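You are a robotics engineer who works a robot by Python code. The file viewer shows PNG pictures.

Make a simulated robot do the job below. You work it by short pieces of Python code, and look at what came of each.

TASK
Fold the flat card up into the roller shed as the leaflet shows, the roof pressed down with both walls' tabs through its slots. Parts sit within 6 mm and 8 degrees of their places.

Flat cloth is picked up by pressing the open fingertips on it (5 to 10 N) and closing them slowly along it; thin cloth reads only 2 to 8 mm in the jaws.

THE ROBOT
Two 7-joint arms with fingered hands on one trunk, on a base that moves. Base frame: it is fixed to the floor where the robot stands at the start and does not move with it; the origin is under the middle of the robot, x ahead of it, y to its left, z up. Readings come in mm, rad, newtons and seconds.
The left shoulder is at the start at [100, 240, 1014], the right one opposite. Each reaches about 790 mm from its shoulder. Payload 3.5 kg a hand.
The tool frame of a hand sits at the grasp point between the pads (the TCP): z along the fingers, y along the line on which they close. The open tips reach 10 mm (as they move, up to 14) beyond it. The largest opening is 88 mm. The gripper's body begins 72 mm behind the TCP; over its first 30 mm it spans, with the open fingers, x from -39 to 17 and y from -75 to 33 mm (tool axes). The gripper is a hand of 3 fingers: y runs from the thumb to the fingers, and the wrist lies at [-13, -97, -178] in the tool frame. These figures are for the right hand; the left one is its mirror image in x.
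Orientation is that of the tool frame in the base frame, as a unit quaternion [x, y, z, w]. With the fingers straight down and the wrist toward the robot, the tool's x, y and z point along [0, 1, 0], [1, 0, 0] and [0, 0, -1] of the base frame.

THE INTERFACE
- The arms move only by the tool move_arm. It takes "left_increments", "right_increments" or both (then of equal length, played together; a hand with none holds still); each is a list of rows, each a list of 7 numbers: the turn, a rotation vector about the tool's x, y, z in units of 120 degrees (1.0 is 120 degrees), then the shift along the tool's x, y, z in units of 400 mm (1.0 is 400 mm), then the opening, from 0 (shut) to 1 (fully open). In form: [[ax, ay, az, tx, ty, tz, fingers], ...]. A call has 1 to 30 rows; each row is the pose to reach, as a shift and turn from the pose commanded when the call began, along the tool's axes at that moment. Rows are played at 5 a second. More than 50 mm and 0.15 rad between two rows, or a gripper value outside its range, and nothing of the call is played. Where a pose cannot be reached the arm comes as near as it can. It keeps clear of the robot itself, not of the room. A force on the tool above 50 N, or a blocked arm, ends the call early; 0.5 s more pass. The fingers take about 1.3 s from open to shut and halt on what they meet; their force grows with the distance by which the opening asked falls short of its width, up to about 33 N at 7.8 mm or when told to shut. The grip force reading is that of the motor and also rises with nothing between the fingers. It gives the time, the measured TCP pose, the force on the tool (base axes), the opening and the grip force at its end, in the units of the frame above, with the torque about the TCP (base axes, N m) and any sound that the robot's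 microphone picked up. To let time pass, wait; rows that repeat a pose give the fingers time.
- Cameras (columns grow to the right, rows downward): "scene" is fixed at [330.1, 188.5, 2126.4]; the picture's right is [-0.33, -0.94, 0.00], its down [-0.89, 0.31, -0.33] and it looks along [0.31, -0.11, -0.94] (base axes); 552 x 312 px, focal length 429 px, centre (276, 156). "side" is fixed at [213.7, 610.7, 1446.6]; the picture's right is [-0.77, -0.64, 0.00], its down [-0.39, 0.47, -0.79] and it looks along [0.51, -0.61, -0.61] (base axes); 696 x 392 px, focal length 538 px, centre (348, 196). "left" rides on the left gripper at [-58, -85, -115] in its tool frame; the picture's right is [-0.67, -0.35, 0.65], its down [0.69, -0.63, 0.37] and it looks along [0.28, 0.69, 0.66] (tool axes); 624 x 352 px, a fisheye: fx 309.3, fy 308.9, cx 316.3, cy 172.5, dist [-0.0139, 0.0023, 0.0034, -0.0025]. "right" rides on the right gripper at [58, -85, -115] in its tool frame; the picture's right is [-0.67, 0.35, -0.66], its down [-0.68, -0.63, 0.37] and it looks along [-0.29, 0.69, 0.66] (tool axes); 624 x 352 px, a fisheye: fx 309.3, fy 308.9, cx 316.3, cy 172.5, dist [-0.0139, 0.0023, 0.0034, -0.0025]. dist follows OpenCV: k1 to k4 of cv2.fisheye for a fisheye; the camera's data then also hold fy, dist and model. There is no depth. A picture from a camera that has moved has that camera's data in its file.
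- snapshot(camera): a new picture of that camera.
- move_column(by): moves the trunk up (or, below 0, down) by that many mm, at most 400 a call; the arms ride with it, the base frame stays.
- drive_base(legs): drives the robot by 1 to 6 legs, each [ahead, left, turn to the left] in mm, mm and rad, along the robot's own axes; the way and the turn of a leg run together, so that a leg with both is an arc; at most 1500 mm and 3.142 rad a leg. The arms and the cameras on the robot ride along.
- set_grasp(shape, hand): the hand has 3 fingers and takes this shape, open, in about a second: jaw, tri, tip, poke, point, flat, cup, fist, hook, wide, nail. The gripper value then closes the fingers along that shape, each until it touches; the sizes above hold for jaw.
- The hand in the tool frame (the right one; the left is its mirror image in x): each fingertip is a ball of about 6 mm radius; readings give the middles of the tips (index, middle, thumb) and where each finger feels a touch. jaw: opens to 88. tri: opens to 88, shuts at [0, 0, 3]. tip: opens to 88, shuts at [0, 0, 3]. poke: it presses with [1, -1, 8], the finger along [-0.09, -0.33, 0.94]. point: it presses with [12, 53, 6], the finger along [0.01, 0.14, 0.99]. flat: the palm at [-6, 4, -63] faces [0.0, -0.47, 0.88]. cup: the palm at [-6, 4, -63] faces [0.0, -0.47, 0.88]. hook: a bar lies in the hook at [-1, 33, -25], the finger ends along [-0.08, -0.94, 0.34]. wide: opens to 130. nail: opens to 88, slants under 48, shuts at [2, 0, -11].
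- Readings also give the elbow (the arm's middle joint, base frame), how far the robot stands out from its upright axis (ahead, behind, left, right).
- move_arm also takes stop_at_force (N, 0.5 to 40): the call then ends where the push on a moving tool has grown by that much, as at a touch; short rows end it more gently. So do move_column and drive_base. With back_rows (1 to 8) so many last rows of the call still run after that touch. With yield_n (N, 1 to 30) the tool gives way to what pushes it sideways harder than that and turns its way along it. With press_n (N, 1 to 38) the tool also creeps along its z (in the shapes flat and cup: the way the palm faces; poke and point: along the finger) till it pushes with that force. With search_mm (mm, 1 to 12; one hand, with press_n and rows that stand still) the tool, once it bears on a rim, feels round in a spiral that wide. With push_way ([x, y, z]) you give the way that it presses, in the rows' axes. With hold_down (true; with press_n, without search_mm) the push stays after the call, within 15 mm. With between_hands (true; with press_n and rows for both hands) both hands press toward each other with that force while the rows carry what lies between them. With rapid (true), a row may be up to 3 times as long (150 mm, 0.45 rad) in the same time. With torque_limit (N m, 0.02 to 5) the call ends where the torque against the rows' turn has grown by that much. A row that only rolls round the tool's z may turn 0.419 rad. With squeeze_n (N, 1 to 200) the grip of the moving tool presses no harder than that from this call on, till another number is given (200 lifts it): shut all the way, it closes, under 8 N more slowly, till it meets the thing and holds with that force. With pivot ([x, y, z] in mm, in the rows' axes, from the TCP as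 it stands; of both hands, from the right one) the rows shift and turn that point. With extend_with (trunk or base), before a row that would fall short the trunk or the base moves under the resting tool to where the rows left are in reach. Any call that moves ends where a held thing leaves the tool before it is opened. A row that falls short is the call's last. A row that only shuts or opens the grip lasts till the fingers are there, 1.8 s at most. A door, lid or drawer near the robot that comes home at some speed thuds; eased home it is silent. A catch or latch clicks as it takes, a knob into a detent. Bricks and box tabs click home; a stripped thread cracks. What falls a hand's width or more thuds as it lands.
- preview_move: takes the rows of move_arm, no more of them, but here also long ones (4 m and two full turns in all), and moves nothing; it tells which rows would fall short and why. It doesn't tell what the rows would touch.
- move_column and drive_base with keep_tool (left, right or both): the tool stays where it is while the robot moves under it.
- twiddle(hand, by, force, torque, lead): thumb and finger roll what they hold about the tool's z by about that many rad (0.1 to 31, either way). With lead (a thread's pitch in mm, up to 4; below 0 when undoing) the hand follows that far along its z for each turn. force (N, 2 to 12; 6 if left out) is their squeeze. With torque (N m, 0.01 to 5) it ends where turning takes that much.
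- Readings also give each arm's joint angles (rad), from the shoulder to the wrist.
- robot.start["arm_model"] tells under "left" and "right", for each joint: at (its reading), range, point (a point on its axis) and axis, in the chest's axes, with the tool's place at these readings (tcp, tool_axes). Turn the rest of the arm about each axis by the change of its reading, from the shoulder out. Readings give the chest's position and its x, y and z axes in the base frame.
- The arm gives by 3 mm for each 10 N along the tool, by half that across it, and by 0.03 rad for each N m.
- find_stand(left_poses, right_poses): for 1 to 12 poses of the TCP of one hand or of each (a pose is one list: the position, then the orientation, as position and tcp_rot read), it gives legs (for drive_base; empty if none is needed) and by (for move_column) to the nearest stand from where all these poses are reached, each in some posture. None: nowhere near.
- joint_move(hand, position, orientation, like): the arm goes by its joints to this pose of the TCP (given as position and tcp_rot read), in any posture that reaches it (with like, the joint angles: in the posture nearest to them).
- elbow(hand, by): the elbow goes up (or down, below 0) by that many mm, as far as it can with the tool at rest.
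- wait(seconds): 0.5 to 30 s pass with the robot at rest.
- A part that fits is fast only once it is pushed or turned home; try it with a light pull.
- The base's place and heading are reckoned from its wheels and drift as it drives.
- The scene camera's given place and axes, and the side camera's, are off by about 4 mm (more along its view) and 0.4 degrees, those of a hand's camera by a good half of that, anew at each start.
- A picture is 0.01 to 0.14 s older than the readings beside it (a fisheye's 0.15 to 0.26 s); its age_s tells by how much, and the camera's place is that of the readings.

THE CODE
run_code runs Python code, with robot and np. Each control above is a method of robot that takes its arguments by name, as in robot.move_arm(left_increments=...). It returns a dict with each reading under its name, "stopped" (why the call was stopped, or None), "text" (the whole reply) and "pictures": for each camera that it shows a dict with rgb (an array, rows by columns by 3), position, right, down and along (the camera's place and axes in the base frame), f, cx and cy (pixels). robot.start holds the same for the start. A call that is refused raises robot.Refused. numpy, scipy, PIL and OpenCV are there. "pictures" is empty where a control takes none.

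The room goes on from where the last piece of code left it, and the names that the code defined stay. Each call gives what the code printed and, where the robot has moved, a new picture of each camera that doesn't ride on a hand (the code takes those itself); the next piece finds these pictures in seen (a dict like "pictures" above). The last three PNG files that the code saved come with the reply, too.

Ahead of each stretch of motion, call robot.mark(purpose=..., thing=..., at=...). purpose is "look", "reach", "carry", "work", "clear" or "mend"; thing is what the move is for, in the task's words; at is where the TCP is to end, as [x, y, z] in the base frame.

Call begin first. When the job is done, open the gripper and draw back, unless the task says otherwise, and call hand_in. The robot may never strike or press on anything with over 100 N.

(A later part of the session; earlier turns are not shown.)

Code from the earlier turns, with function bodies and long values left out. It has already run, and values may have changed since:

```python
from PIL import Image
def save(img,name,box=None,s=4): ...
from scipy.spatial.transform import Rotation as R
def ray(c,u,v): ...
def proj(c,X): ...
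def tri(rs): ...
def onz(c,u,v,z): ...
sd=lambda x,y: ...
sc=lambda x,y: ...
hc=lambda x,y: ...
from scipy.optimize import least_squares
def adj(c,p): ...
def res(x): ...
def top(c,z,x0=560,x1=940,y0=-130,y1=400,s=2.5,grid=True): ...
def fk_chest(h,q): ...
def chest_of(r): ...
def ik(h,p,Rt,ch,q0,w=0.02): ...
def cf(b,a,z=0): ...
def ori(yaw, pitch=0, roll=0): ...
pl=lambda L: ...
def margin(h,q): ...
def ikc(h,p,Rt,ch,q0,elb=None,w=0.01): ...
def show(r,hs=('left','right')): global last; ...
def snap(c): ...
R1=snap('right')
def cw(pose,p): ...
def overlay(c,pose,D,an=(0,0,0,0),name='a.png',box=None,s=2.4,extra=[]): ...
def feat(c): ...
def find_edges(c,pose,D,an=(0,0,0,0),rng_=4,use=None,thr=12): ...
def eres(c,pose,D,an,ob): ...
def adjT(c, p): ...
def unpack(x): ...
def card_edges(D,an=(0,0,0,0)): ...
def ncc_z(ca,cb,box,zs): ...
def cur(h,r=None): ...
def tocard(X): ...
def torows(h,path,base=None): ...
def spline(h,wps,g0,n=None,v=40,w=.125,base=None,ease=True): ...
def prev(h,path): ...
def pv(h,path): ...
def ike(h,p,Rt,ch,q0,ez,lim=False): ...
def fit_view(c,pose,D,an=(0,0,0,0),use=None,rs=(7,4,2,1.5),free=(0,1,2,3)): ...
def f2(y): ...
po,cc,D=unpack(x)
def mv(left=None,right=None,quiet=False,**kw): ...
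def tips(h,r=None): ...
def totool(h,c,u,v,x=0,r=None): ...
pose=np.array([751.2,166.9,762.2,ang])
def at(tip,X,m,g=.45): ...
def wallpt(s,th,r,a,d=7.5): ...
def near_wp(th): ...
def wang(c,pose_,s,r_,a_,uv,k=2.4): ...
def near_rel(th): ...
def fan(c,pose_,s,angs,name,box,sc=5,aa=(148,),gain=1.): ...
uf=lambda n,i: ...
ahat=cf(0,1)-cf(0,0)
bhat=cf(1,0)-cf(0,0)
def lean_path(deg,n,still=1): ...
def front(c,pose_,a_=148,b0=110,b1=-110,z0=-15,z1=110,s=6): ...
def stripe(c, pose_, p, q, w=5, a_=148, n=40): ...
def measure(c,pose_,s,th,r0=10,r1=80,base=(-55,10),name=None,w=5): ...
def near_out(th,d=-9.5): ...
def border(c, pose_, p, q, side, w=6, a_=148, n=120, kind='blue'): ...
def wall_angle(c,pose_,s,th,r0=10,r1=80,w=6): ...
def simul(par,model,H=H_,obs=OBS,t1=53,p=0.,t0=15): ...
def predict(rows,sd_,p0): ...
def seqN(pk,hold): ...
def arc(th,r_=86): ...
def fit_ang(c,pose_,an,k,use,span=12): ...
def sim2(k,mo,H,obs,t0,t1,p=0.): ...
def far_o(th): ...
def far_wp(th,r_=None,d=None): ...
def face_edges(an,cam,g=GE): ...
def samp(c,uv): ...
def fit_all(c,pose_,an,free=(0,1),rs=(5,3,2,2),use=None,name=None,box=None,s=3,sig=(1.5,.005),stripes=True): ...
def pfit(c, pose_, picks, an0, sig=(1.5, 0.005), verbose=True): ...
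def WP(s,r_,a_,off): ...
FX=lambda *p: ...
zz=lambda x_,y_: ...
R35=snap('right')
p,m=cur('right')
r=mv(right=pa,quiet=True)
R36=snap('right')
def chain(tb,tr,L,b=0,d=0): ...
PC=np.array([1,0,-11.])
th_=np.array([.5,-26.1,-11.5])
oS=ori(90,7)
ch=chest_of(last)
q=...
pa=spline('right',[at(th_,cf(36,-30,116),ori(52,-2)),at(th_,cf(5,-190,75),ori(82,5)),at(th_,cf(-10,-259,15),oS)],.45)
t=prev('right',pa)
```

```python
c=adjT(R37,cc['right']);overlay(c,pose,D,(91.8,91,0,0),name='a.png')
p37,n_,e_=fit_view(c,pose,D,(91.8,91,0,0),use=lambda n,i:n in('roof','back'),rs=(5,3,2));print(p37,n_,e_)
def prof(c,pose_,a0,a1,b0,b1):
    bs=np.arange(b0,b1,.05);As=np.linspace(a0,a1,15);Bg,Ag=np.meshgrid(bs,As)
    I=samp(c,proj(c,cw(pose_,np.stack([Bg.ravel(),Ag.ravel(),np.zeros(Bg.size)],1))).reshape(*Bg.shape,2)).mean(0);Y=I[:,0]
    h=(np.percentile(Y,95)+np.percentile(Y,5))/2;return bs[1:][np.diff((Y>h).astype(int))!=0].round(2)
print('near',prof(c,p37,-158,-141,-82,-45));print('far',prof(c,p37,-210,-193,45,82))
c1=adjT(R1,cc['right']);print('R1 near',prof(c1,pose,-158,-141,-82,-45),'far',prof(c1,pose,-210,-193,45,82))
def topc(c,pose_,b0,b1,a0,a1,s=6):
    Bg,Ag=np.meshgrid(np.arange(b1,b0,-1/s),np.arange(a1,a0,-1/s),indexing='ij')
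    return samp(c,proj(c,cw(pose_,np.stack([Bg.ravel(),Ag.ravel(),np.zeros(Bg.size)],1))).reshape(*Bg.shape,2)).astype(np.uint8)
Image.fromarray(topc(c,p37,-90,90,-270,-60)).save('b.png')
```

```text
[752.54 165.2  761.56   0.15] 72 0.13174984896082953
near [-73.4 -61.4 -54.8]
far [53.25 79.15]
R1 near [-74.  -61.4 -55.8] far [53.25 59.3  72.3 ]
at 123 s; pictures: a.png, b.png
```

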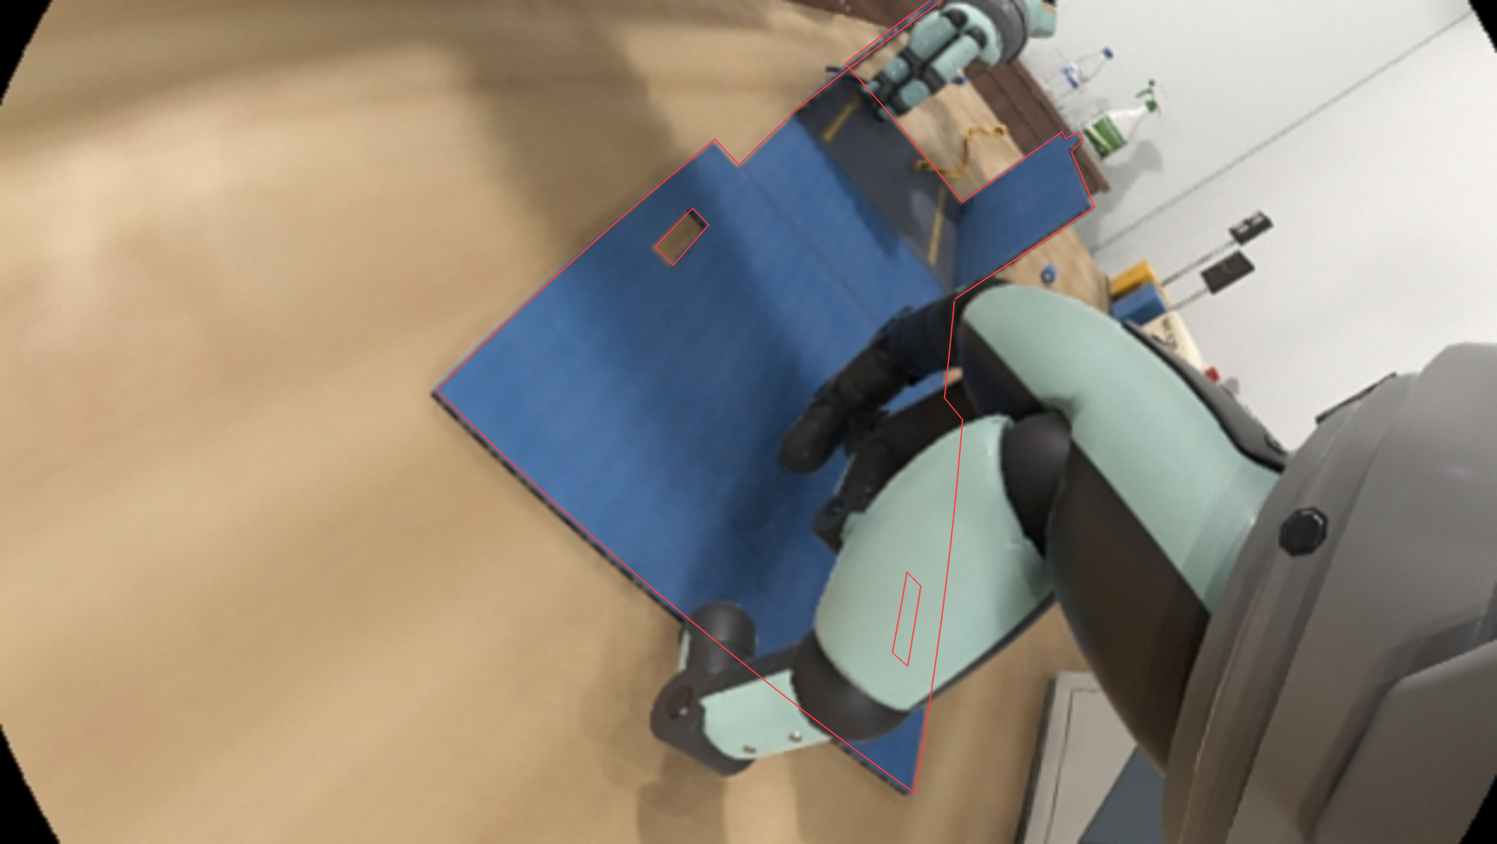

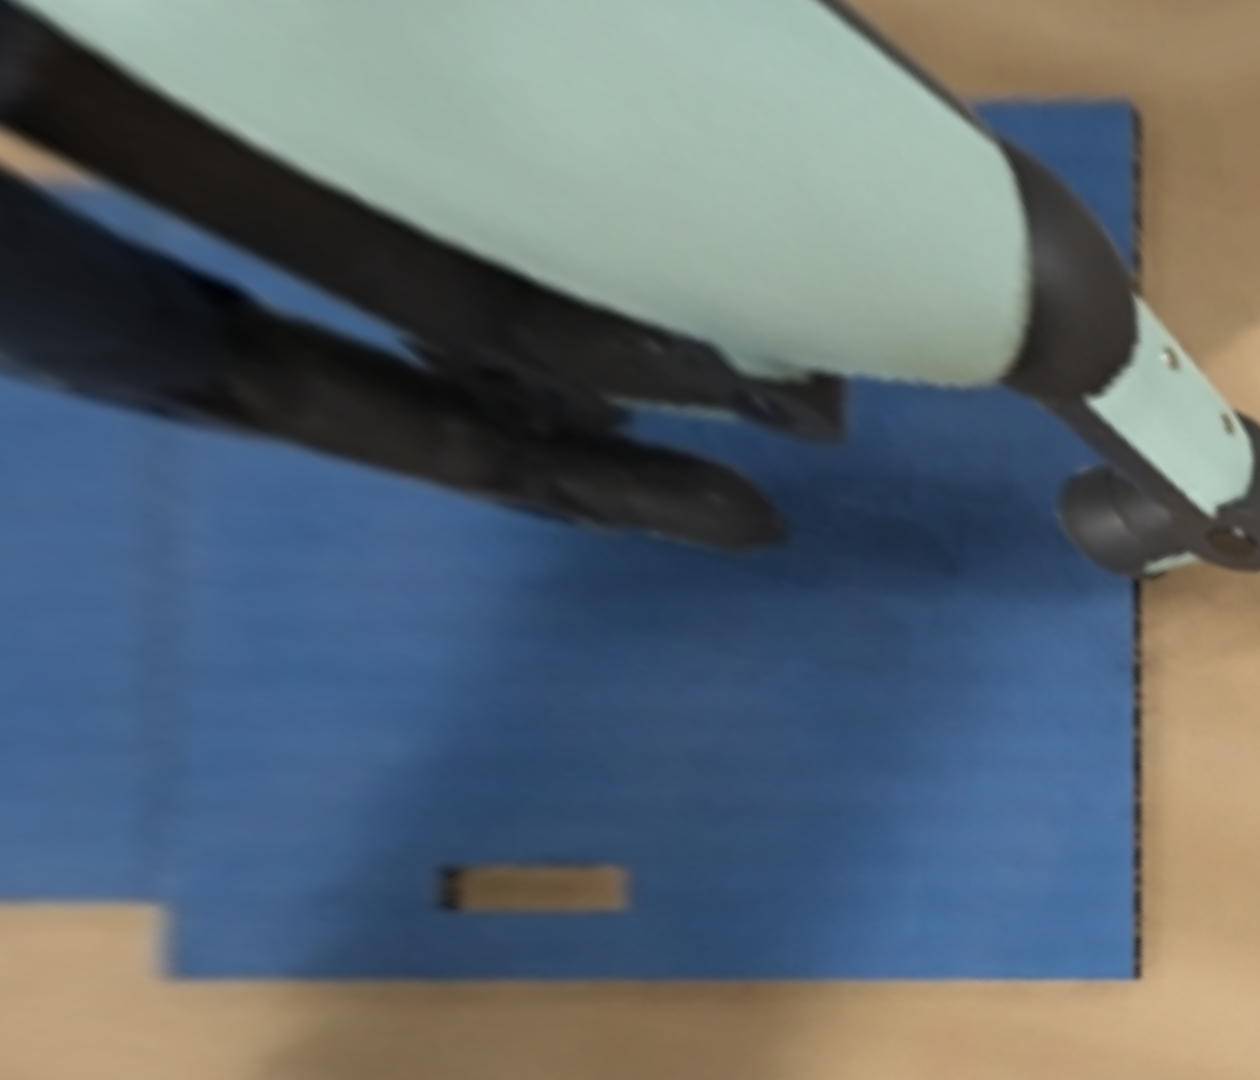

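```python
edge=tocard(cw(p37,[-9,-249.5,0])[0]);print('edge',edge)
p,m=cur('right');t0=tips('right')[2];da=edge[1]-7.5-t0[1]
pa=[(p+ahat*da*min(1,i/2)-[0,0,z],m,.45) for i,z in enumerate((3.5,7,9,11,13,15),1)]
robot.mark(purpose='work',thing='roof of the card',at=list(map(float,p+ahat*da-[0,0,10])))
r=mv(right=pa,stop_at_force=2.5,quiet=True);print(tips('right'),r.get('right_touch'),r['right_fingertips'])
if r['stopped']:
    p,m=cur('right');da=edge[1]-4.2-tips('right')[2][1]+2.;print(da)
    pa=[(p+ahat*da*u,m,.45) for u in(.3,.6,.85,1,1,1)]
    r=mv(right=pa,stop_at_force=7,quiet=True);print(tips('right'),r.get('right_touch'),r['right_fingertips'],r.get('right_mean force'))
R38=snap('right');overlay(adjT(R38,cc['right']),p37,D,(91.8,91,0,0),name='a.png',box=(200,170,400,340),s=6)
```

```text
edge [  -9.52 -251.33   -0.64]
t 125.0 stopped stopped in row 6 (right hand): the force on the tool changed by as much as was asked; the commanded pose now lies on the row's line, as far along as the tool got
  right [779.7 -60.6 758.3] F [0.1 0.9 0.6] T [-0.05 -0.05  0.01] w 38.9 0.1 q [ 1.08  1.01 -0.64  1.39  2.45 -1.69 -0.8 ] elb [ 540. -278.  916.]
[[  -7.9  -205.7     9.11]
 [   0.14 -236.98   33.62]
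 [  -7.55 -256.95    3.91]] [None, None, [-1.4, -28.1, -4.9]] [[0.8, 24.9, -10.0], [-7.2, -3.1, -38.2], [0.5, -26.6, -11.2]]
3.4261463337155362
t 126.7 stopped None
  right [778.4 -58.8 759.8] F [ 0.4 -1.5 -0.9] T [ 0.02 -0.02  0.01] w 39.5 0.0 q [ 1.07  1.01 -0.64  1.4   2.45 -1.68 -0.79] elb [ 540. -278.  916.]
[[  -8.88 -203.75   10.67]
 [  -0.79 -235.08   35.09]
 [  -8.33 -256.22    4.69]] [None, None, [-2.0, -23.1, -5.8]] [[0.8, 24.9, -10.0], [-7.2, -3.1, -38.2], [0.3, -27.9, -10.7]] [0.57, -1.44, 0.22]
at 127 s; pictures: scene, side, a.png
```

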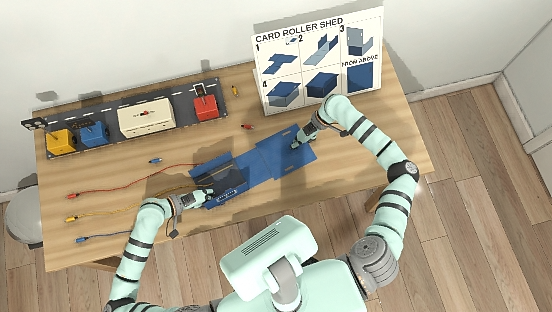

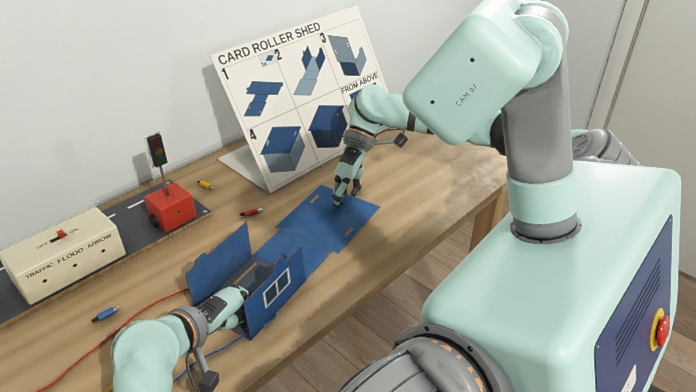

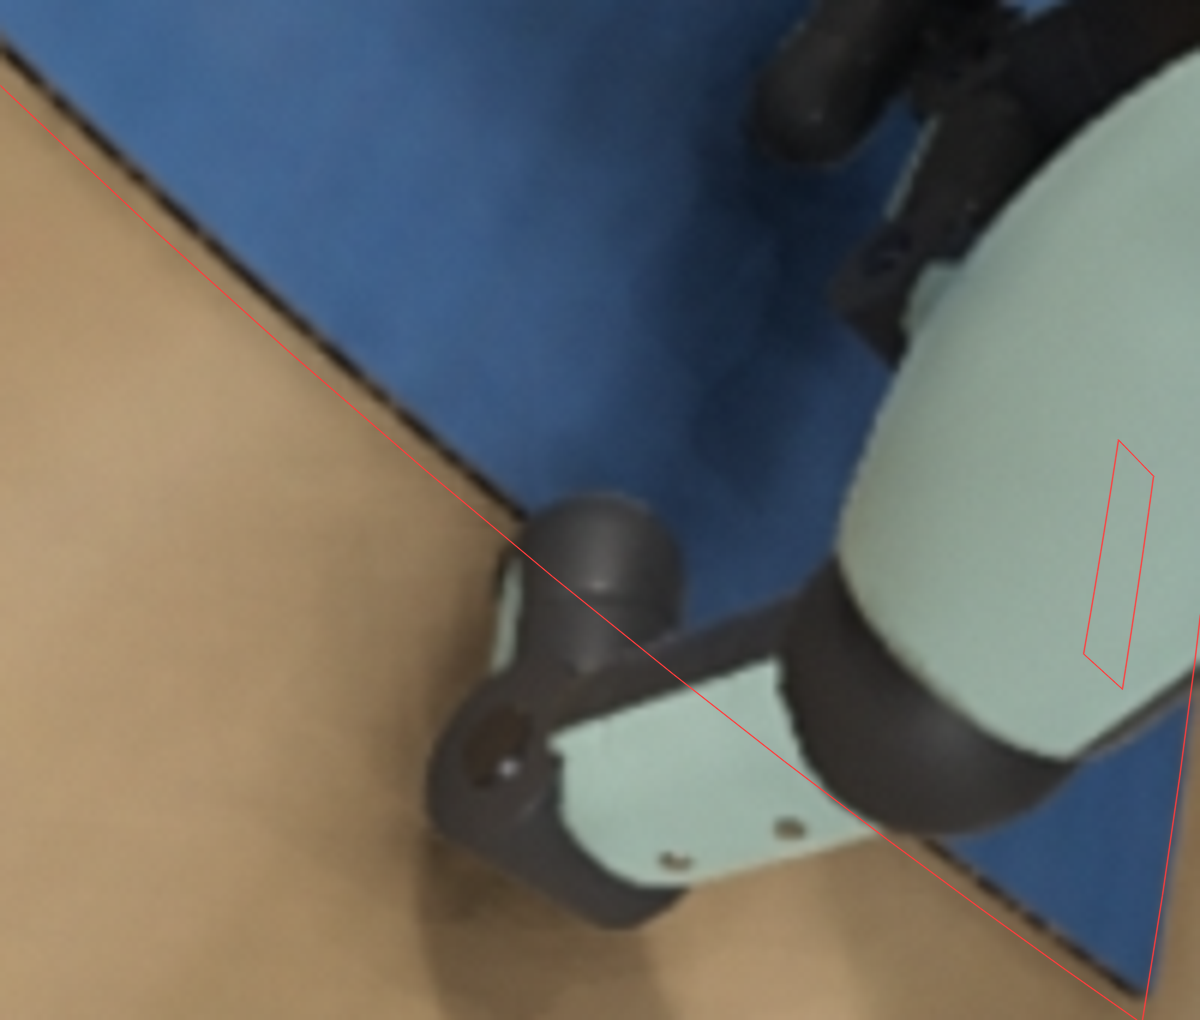

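```python
p,m=cur('right')
def arc2(th,r_=162):t=np.radians(th);return ahat*r_*(1-np.cos(t))+np.array([0,0,r_*np.sin(t)])
pa=[(p+ahat*.6-[0,0,.7],m,.45)]*2+[(p+ahat*1.0+arc2(t),m,.45) for t in(0,.5,1.5,3,5,7,8,8)]
r=mv(right=pa,press_n=3.5,push_way=list(map(float,m.T@ahat)),quiet=True);print(tips('right'),r.get('right_touch'),r['right_fingertips'],r.get('right_mean force'))
R39=snap('right');overlay(adjT(R39,cc['right']),pose,D,(91.8,91,0,8),name='a.png')
```

```text
t 131.5 stopped None
  right [779.1 -59.5 781.8] F [ 2.8 -3.5 -0.1] T [0.03 0.04 0.  ] w 39.9 0.1 q [ 1.11  1.03 -0.64  1.42  2.48 -1.7  -0.74] elb [ 542. -280.  930.]
[[  -8.32 -204.52   32.61]
 [  -0.28 -235.8    57.12]
 [  -9.77 -255.4    27.66]] [None, None, [-0.9, -21.7, -4.9]] [[0.8, 24.9, -10.0], [-7.2, -3.1, -38.2], [2.3, -26.2, -11.4]] None
at 132 s; pictures: scene, side, a.png
```

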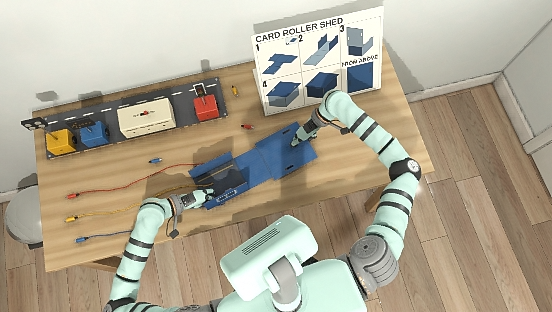

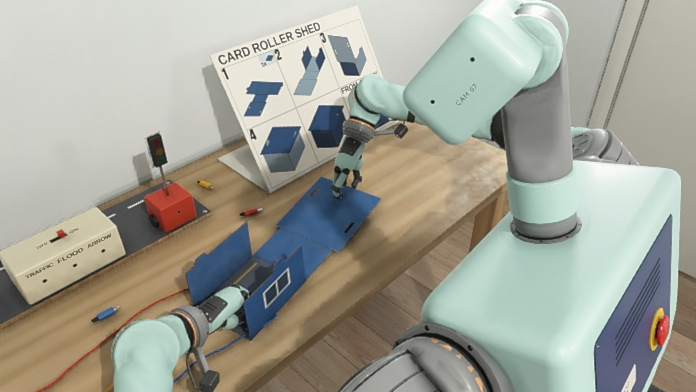

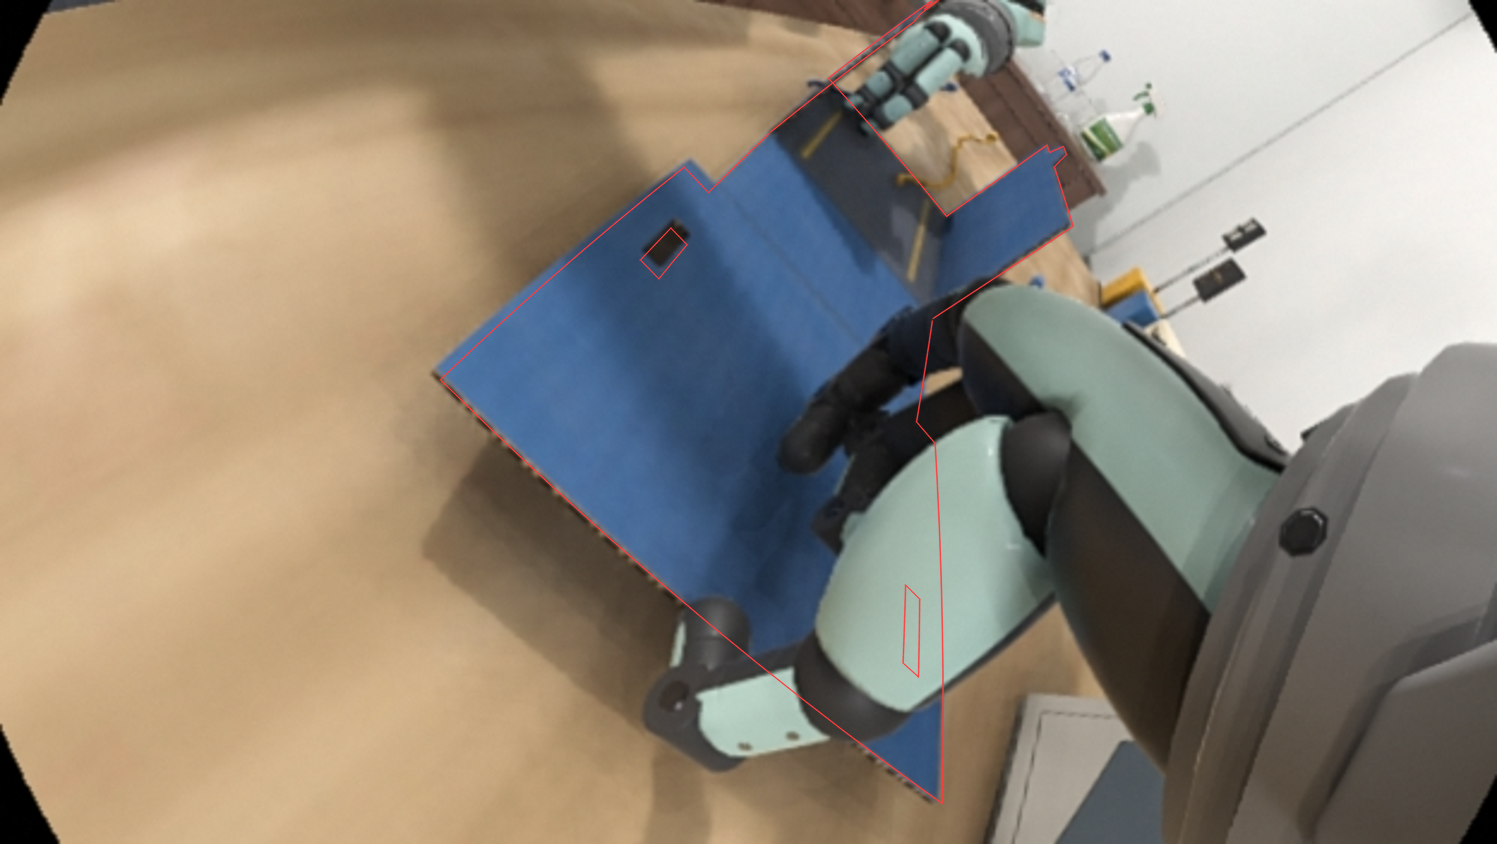

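```python
p,m=cur('right');e=ahat*np.cos(np.radians(32))-np.array([0,0,np.sin(np.radians(32))])
pa=[(p+arc2(t)-arc2(8.2),m,.45) for t in(10,14,19,24,29,34,39,43,46,48,48,48,48,48)]
r=mv(right=pa,press_n=3,push_way=list(map(float,m.T@e)));print(tips('right'),r.get('right_touch'),r.get('right_mean force'))
R40=snap('right');overlay(adjT(R40,cc['right']),pose,D,(91.8,91,0,48),name='a.png')
p,m=cur('right')
pa=[at(th_,chain(0,t,L_,b_),ori(90,pt_)) for t,L_,b_,pt_ in((47.5,173,-9,7),(44,177,-7,11),(39,180,-4,17),(34,181,0,23),(30,182,3,28),(28,182,4,30),(28,182,4,30))]
print(prev('right',pa))
r=mv(right=pa,quiet=True);print(tips('right'),r.get('right_touch'))
R41=snap('right');c=adjT(R41,cc['right']);sc_=fit_ang(c,pose,(92,91,0,22),3,lambda n,i:n=='roof',18);print(sc_)
overlay(c,pose,D,(91.8,91,0,sc_[1]),name='b.png')
```

```text
t 134.9 stopped None
  left [700.4 281.4 769.4] F [-1.7  1.1 15.6] T [ 0.01 -0.15  0.  ] w 0.1 5.5 q [ 0.58  0.9  -0.33  1.95  2.11 -1.1  -0.64] elb [451. 613. 832.]
  right [768.8  -5.4 878.9] F [-0.7  0.5  0.4] T [ 0.03 -0.04 -0.05] w 39.3 0.1 q [ 1.31  1.06 -0.67  1.56  2.55 -1.72 -0.47] elb [ 566. -271.  970.]
[[ -10.16 -149.48  129.71]
 [  -2.07 -180.74  154.22]
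 [ -10.51 -200.92  124.39]] None [-0.23, 0.17, 0.21]
every row is in reach
right fingertips at the last pose, as now bent (base frame): [[787.0, -33.0, 871.0], [802.0, -70.0, 882.0], [795.0, -77.0, 846.0]]
t 138.2 stopped None
  right [793.  -49.7 849.2] F [-0.1 -0.5  0. ] T [ 0.01 -0.01 -0.02] w 39.3 0.0 q [ 1.09  0.95 -0.43  1.23  2.83 -1.88 -0.75] elb [ 551. -268.  918.]
[[   6.83 -203.89  108.1 ]
 [  14.92 -242.21  118.56]
 [   8.45 -247.46   83.78]] None
(np.float64(18.02988817872179), np.float64(22.0))
at 139 s; pictures: scene, side, a.png, b.png
```

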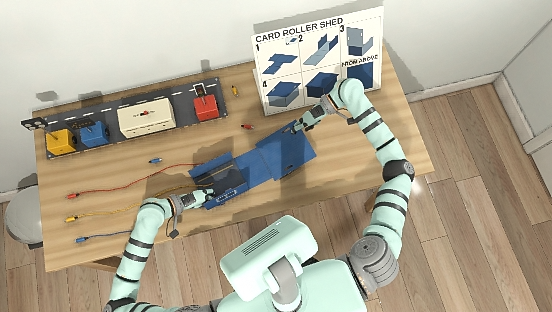

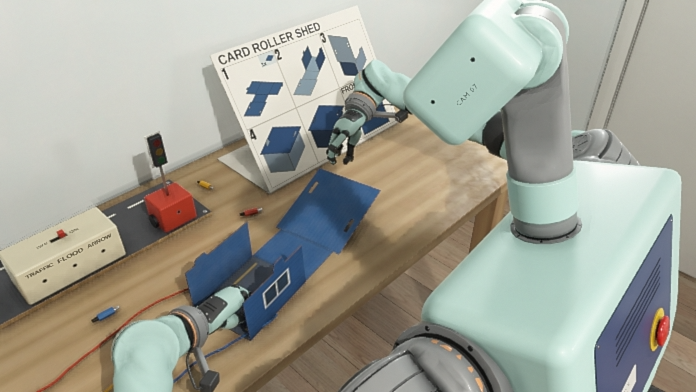

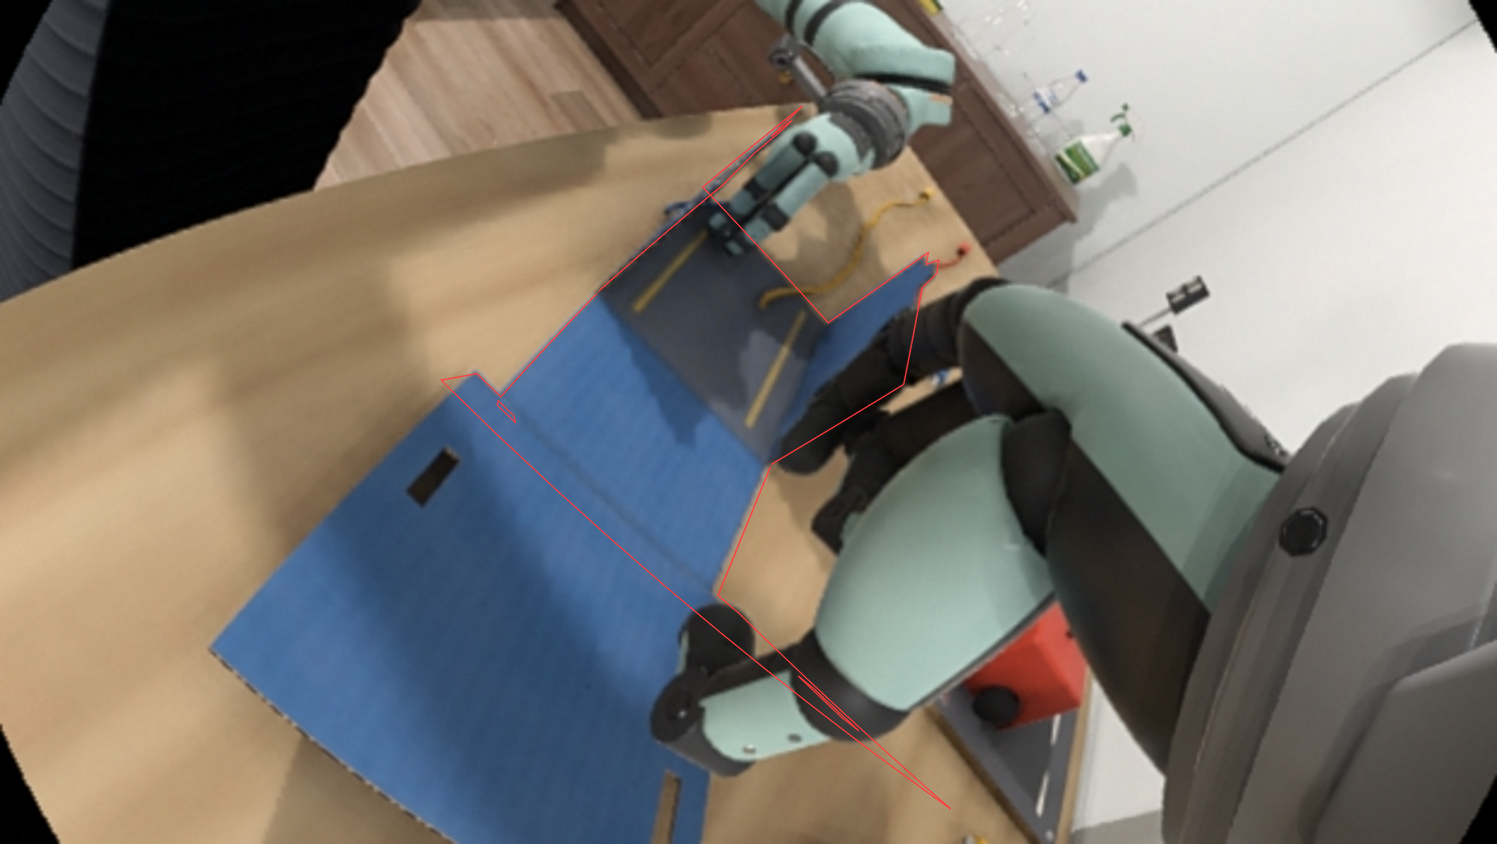

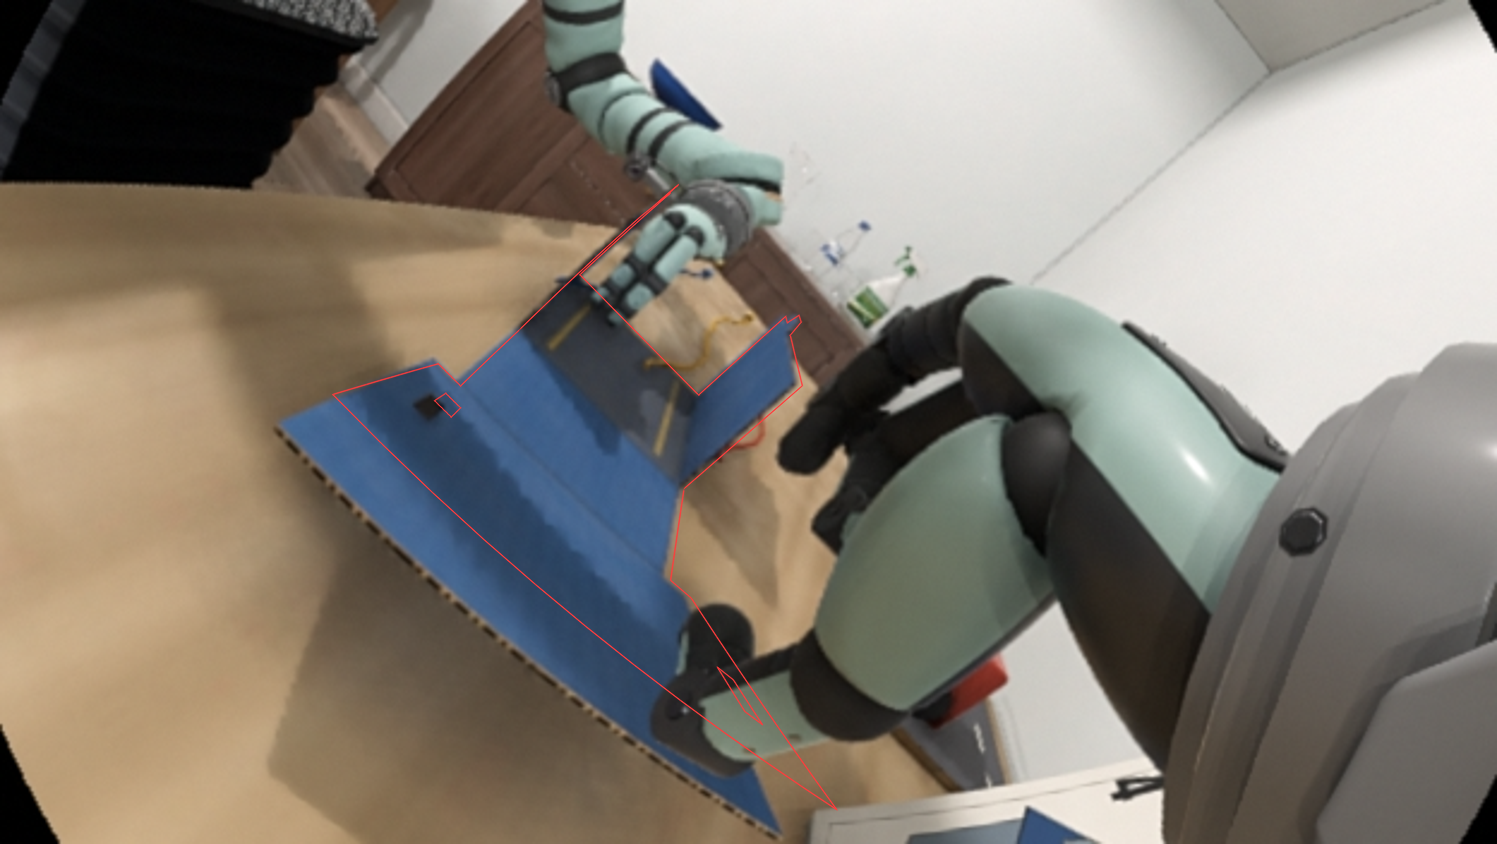

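```python
def RP_(b,L_,off=.75):
    def fn(an):
        t1=np.radians(an[0]);t2=np.radians(an[0]+an[1])
        return np.array([b,-87.3*np.cos(t1)-L_*np.cos(t2)+off*np.sin(t2),-.75+87.3*np.sin(t1)+L_*np.sin(t2)+off*np.cos(t2)])
    return fn
k=2.4
picks=[(RP_(-73,162),np.array([279,425])/k),(RP_(73,162),np.array([781,832])/k),(RP_(-73,0),np.array([433,359])/k),(FX(58.7,147.6,0),np.array([699,394])/k),(FX(40.4,8.7,0),np.array([659,455])/k),(FX(-40.4,8.7,0),np.array([552,349])/k)]
z_,c41=pfit(adjT(R41,cc['right']),pose,picks,np.array([0,15.]))
cr_=adjT(R41,cc['right'])
# corners straight from the rays, in the hand's own reading
for b_,uv in((-73,(279,425)),(73,(781,832))):
    o,d=ray(cr_,uv[0]/k,uv[1]/k);oc=tocard(o);dc=tocard(o+d)-oc;print(oc+dc*(b_-oc[0])/dc[0])
TB,TR=z_[6:]
def oP(pt_,sw=0):return ori(90,pt_)@R.from_euler('y',sw,degrees=True).as_matrix()
for pt_,sw,b_ in((50,0,0),(50,-12,0),(45,-12,0),(50,-20,0),(45,-20,-10),(50,12,0)):
    pa=spline('right',[at(PC,chain(TB,TR,186,b_,-12),oP(pt_-5,sw)),at(PC,chain(TB,TR,155,b_),oP(pt_,sw))],.45)
    pp,mm,_=pa[-1];print(pt_,sw,b_,tocard(pp+mm@[58,-85,-115]).round(),tocard(pp+mm@[-13,-97,-178]).round(),pv('right',pa))
```

```text
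angles [-1.34 18.99] +- [0.49 0.62] cam [4.56 4.96 0.65] [ 0.5  -0.57 -0.16] res [ 0.6  0.1  0.1  0.7  0.3  0.4 -0.5 -0.5 -0.4 -0.5 -0.5 -0.4]
[ -73.   -263.24   67.03]
[  73.   -236.2    43.05]
50 0 0 [ -57. -369.   46.] [  14. -425.   77.] every row is in reach
50 -12 0 [ -77. -358.   37.] [ -21. -425.   77.] every row is in reach
45 -12 0 [ -77. -359.   48.] [ -21. -421.   93.] every row is in reach
50 -20 0 [ -89. -350.   29.] [ -44. -421.   74.] every row is in reach
45 -20 -10 [ -99. -350.   39.] [ -54. -418.   90.] every row is in reach
50 12 0 [ -34. -377.   52.] [  48. -420.   73.] right hand would fall short: row 2, 3, 4, 5, 6 (row 2: joint 5 at its end (1 is at the shoulder); short by 3.0 mm and 0.017 rad; another posture of the arm reaches the last pose; with extend_with the robot look
at 143 s; pictures: scene, side
```

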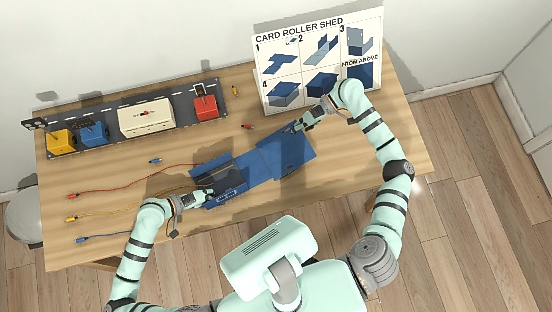

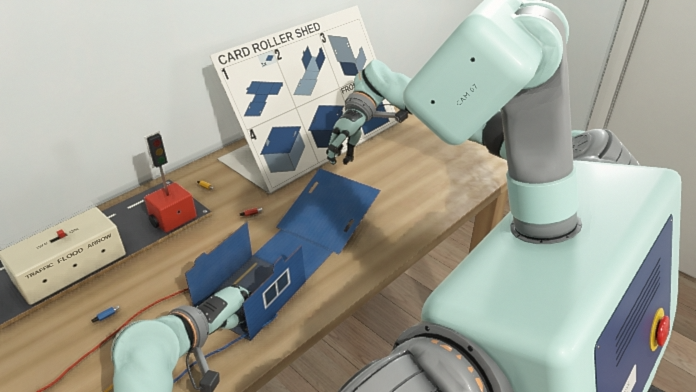

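```python
R42=snap('right');c=adjT(R42,cc['right'])
z_,c42=fit_all(c,pose,(91.8,91,0,17),free=(3,),rs=(8,6,4,2),name='a.png',s=2.4,use=('roof','back','far','base','y'))
Sd=snap('side');cs_=adjT(Sd,cc['side'])
z2,_=fit_all(cs_,po[0],(91.8,91,0,17),free=(3,),rs=(4,3,2),name='b.png',box=(170,150,400,350),s=5,use=('roof','back','far'),stripes=False)
```

```text
angles [17.86] +- [0.19] cam [6.46 3.74 1.77] [ 0.48 -0.68 -0.18] rms 0.13 {'far': 26, 'back': 42, 'roof': 87, 'y': 51}
angles [17.61] +- [0.45] cam [7.03 1.27 2.65] [ 0.13 -0.65 -0.59] rms 0.1 {'far': 67, 'back': 42, 'roof': 113}
at 147 s; pictures: a.png, b.png
```

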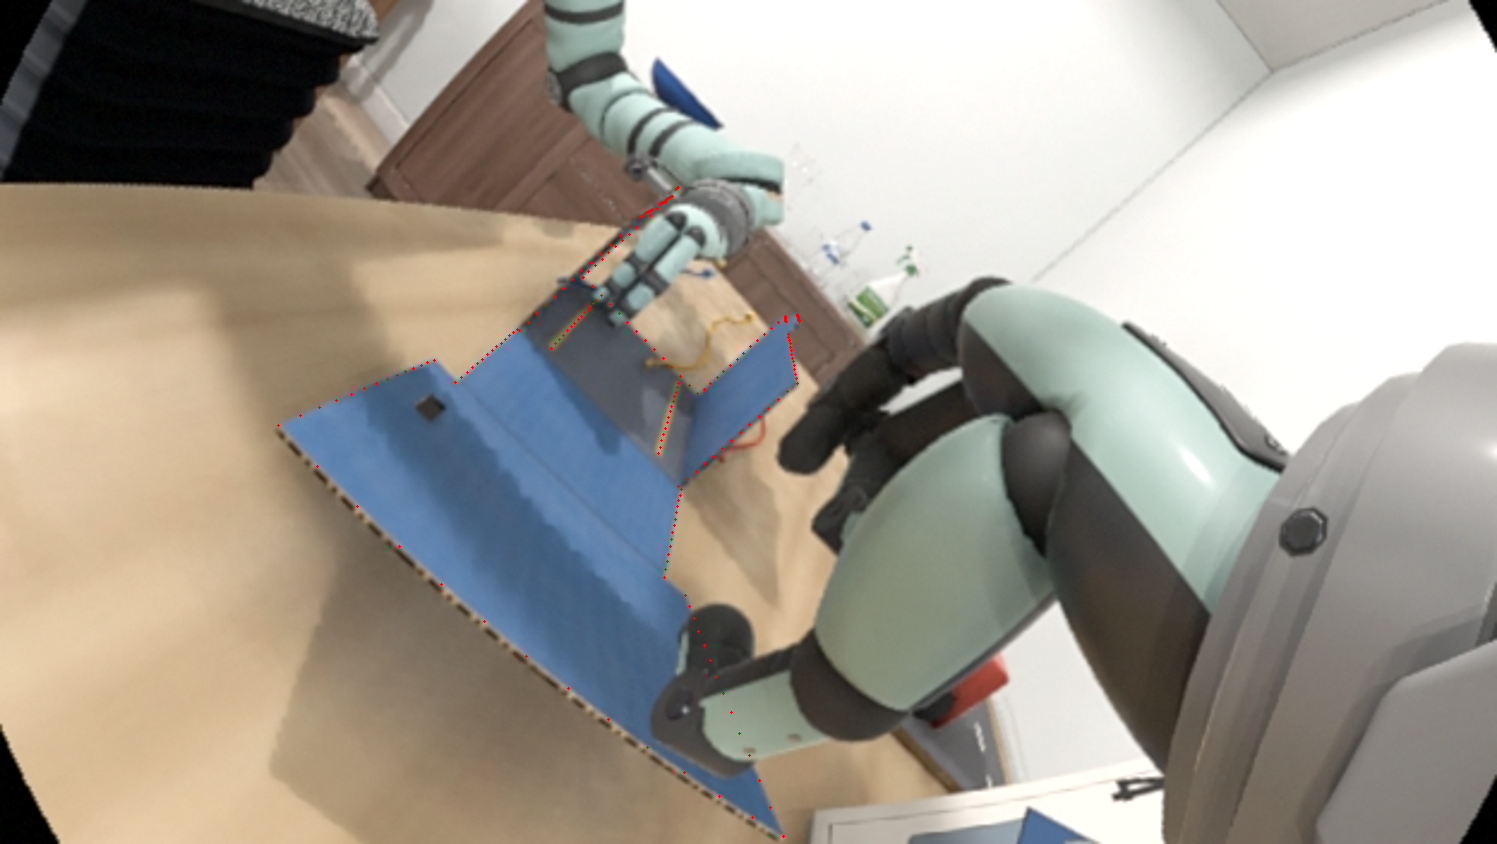

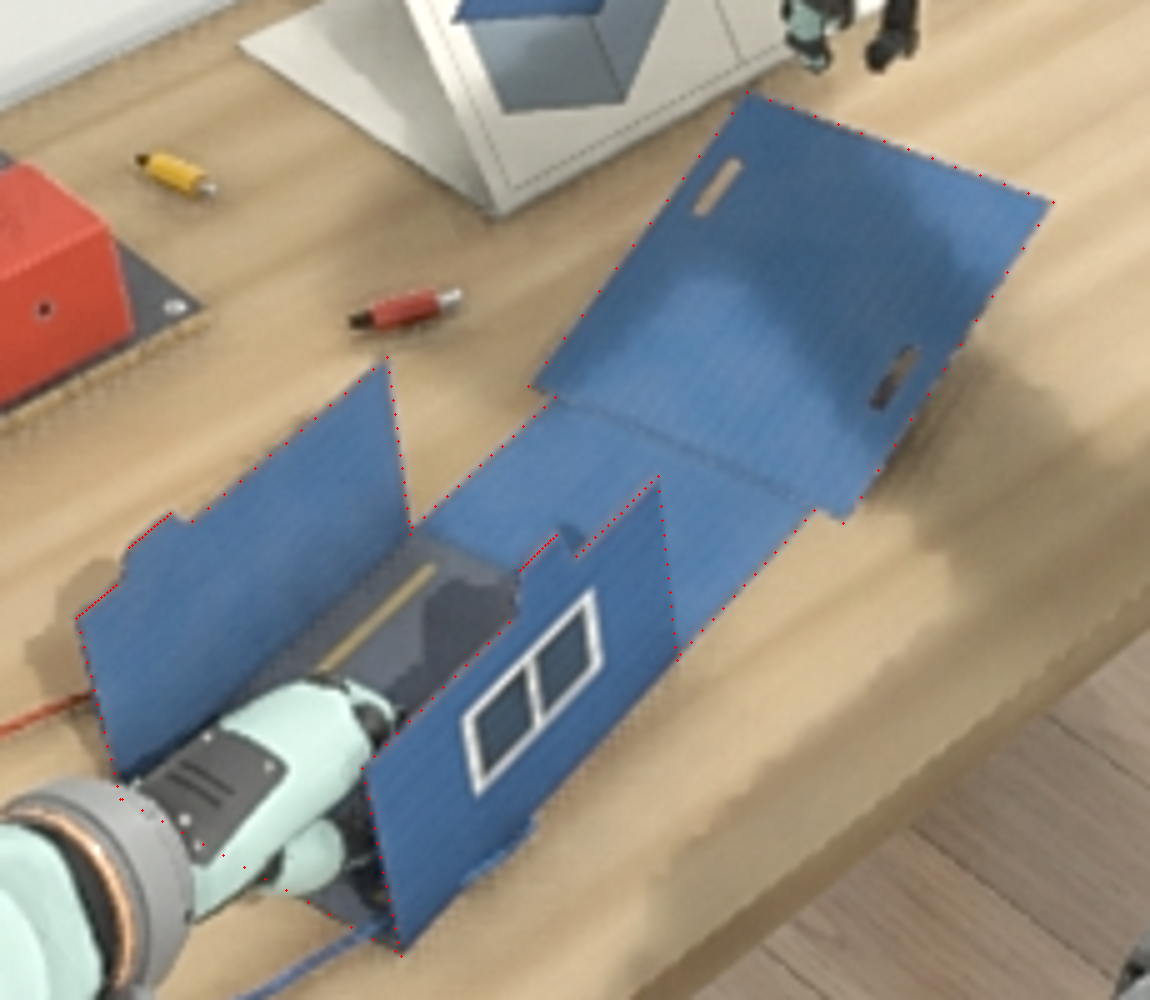

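```python
def repose(c_raw,c_fit,pose_,pts):
    U=proj(c_fit,cw(pose_,pts))
    o=least_squares(lambda p:np.r_[(proj(c_raw,cw(p,pts))-U).ravel(),(p[2]-762.)/1.],pose_,x_scale=[1,1,1,.01]);return o.x,np.abs(o.fun).max()
PT=np.array([RP_(b_,L_)([0,17.8]) for b_ in(-70,70) for L_ in(0,162)]+[[b_,a_,0] for b_ in(-60,60) for a_ in(0,148)])
pn,e_=repose(c,c42,pose,PT);print(pn,np.degrees(pn[3]),e_)
ps_,e_=repose(cs_,adjT(cs_,z2[:6]),po[0],PT);print(ps_,np.degrees(ps_[3]),e_,'was',po[0],np.degrees(po[0][3]))
pose=pn.copy();O=pose[:3].copy();ang=pose[3];ahat=cf(0,1)-cf(0,0);bhat=cf(1,0)-cf(0,0)
TR=17.8;oPn=oP(48,-8)
p,m=cur('right')
pa=spline('right',[at(PC,chain(0,TR,196,8,-18),oP(40,-5),.36),at(PC,chain(0,TR,176,10,-1),oPn,.25),at(PC,chain(0,TR,155,10,0),oPn,.2)],.45,n=9)
for a in pa:
    w=26*a[2]/.45*40/52+6;print(tocard(a[0]+a[1]@[1,-w,-11]).round(),tocard(a[0]+a[1]@[1,w,-11]).round(),round(a[2],2))
print(tocard(chain(0,TR,162,10)),prev('right',pa))
```

```text
[749.09 165.63 761.29   0.14] 8.10169841862388 0.7873051795749575
[749.26 165.6  762.     0.14] 8.041702273878233 0.10942703511923924 was [751.   167.02 761.78   0.16] 8.984794224350438
[  12. -256.   82.] [  11. -212.  109.] 0.44
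[  10. -272.   76.] [   9. -231.  104.] 0.41
[   9. -282.   70.] [   8. -244.   98.] 0.39
[   8. -285.   63.] [   8. -251.   92.] 0.36
[   8. -282.   56.] [   8. -252.   84.] 0.33
[   9. -275.   48.] [   9. -248.   75.] 0.29
[  10. -265.   41.] [  10. -242.   66.] 0.25
[  10. -252.   37.] [  10. -231.   60.] 0.21
[  10. -245.   36.] [  10. -225.   58.] 0.2
[  10.   -241.54   48.77] every row is in reach
right fingertips at the last pose, as now bent (base frame): [[787.0, -48.0, 826.0], [798.0, -88.0, 825.0], [793.0, -82.0, 789.0]]
at 149 s; pictures: scene, side
```

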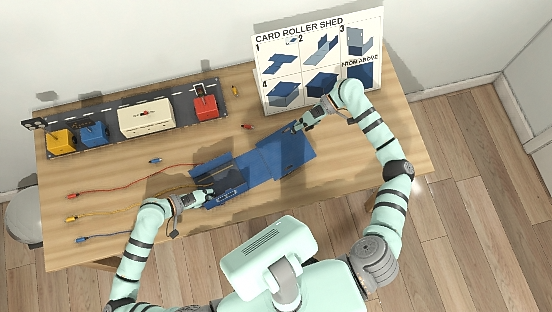

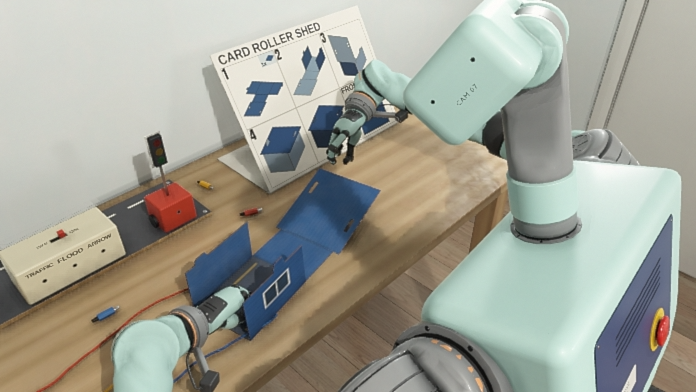

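```python
pa=spline('right',[at(PC,chain(0,TR,180,8,-24),oP(40,-5),.36),at(PC,chain(0,TR,170,10,-3),oPn,.25),at(PC,chain(0,TR,154.5,10,0),oPn,.17)],.45,n=8)
for a in pa:
    w=a[2]*44+6;print(tocard(a[0]+a[1]@[1,-w,-11]).round(),tocard(a[0]+a[1]@[1,w,-11]).round(),round(a[2],2))
t=prev('right',pa);print(t)
if t.startswith('every'):
    robot.mark(purpose='reach',thing='roof of the card',at=list(map(float,pa[-1][0])))
    r=mv(right=pa+[pa[-1]]);print(tips('right'),r.get('right_touch'),r['right_fingertips'])
    R43=snap('right');overlay(adjT(R43,cc['right']),pose,D,(91.8,91,0,TR),name='a.png')
```

```text
[  12. -252.   82.] [  11. -209.  108.] 0.44
[  10. -262.   76.] [   9. -222.  103.] 0.41
[   8. -267.   69.] [   8. -231.   97.] 0.38
[   8. -268.   62.] [   8. -235.   90.] 0.35
[   9. -265.   53.] [   9. -237.   80.] 0.31
[  10. -261.   44.] [  10. -237.   70.] 0.26
[  10. -252.   39.] [  10. -232.   61.] 0.2
[  10. -243.   36.] [  10. -225.   56.] 0.17
every row is in reach
right fingertips at the last pose, as now bent (base frame): [[787.0, -47.0, 826.0], [798.0, -87.0, 825.0], [793.0, -82.0, 789.0]]
t 153.4 stopped None
  left [700.5 281.2 769.4] F [-1.1  0.6 17. ] T [-0.03 -0.14  0.02] w 0.1 5.2 q [ 0.58  0.89 -0.33  1.95  2.11 -1.1  -0.64] elb [451. 613. 832.]
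  right [791.3 -55.1 801.1] F [-0.2 -0.3  0.2] T [ 0.01 -0.01  0.03] w 14.5 0.0 q [ 0.85  0.67 -0.    1.13  2.77 -2.   -0.85] elb [ 519. -228.  832.]
[[   7.34 -222.73   56.43]
 [  11.99 -256.53   65.3 ]
 [   7.04 -242.81   37.1 ]] None [[2.0, 13.5, -10.2], [-7.0, -2.5, -40.3], [1.9, -14.3, -12.2]]
at 154 s; pictures: scene, side, a.png
```

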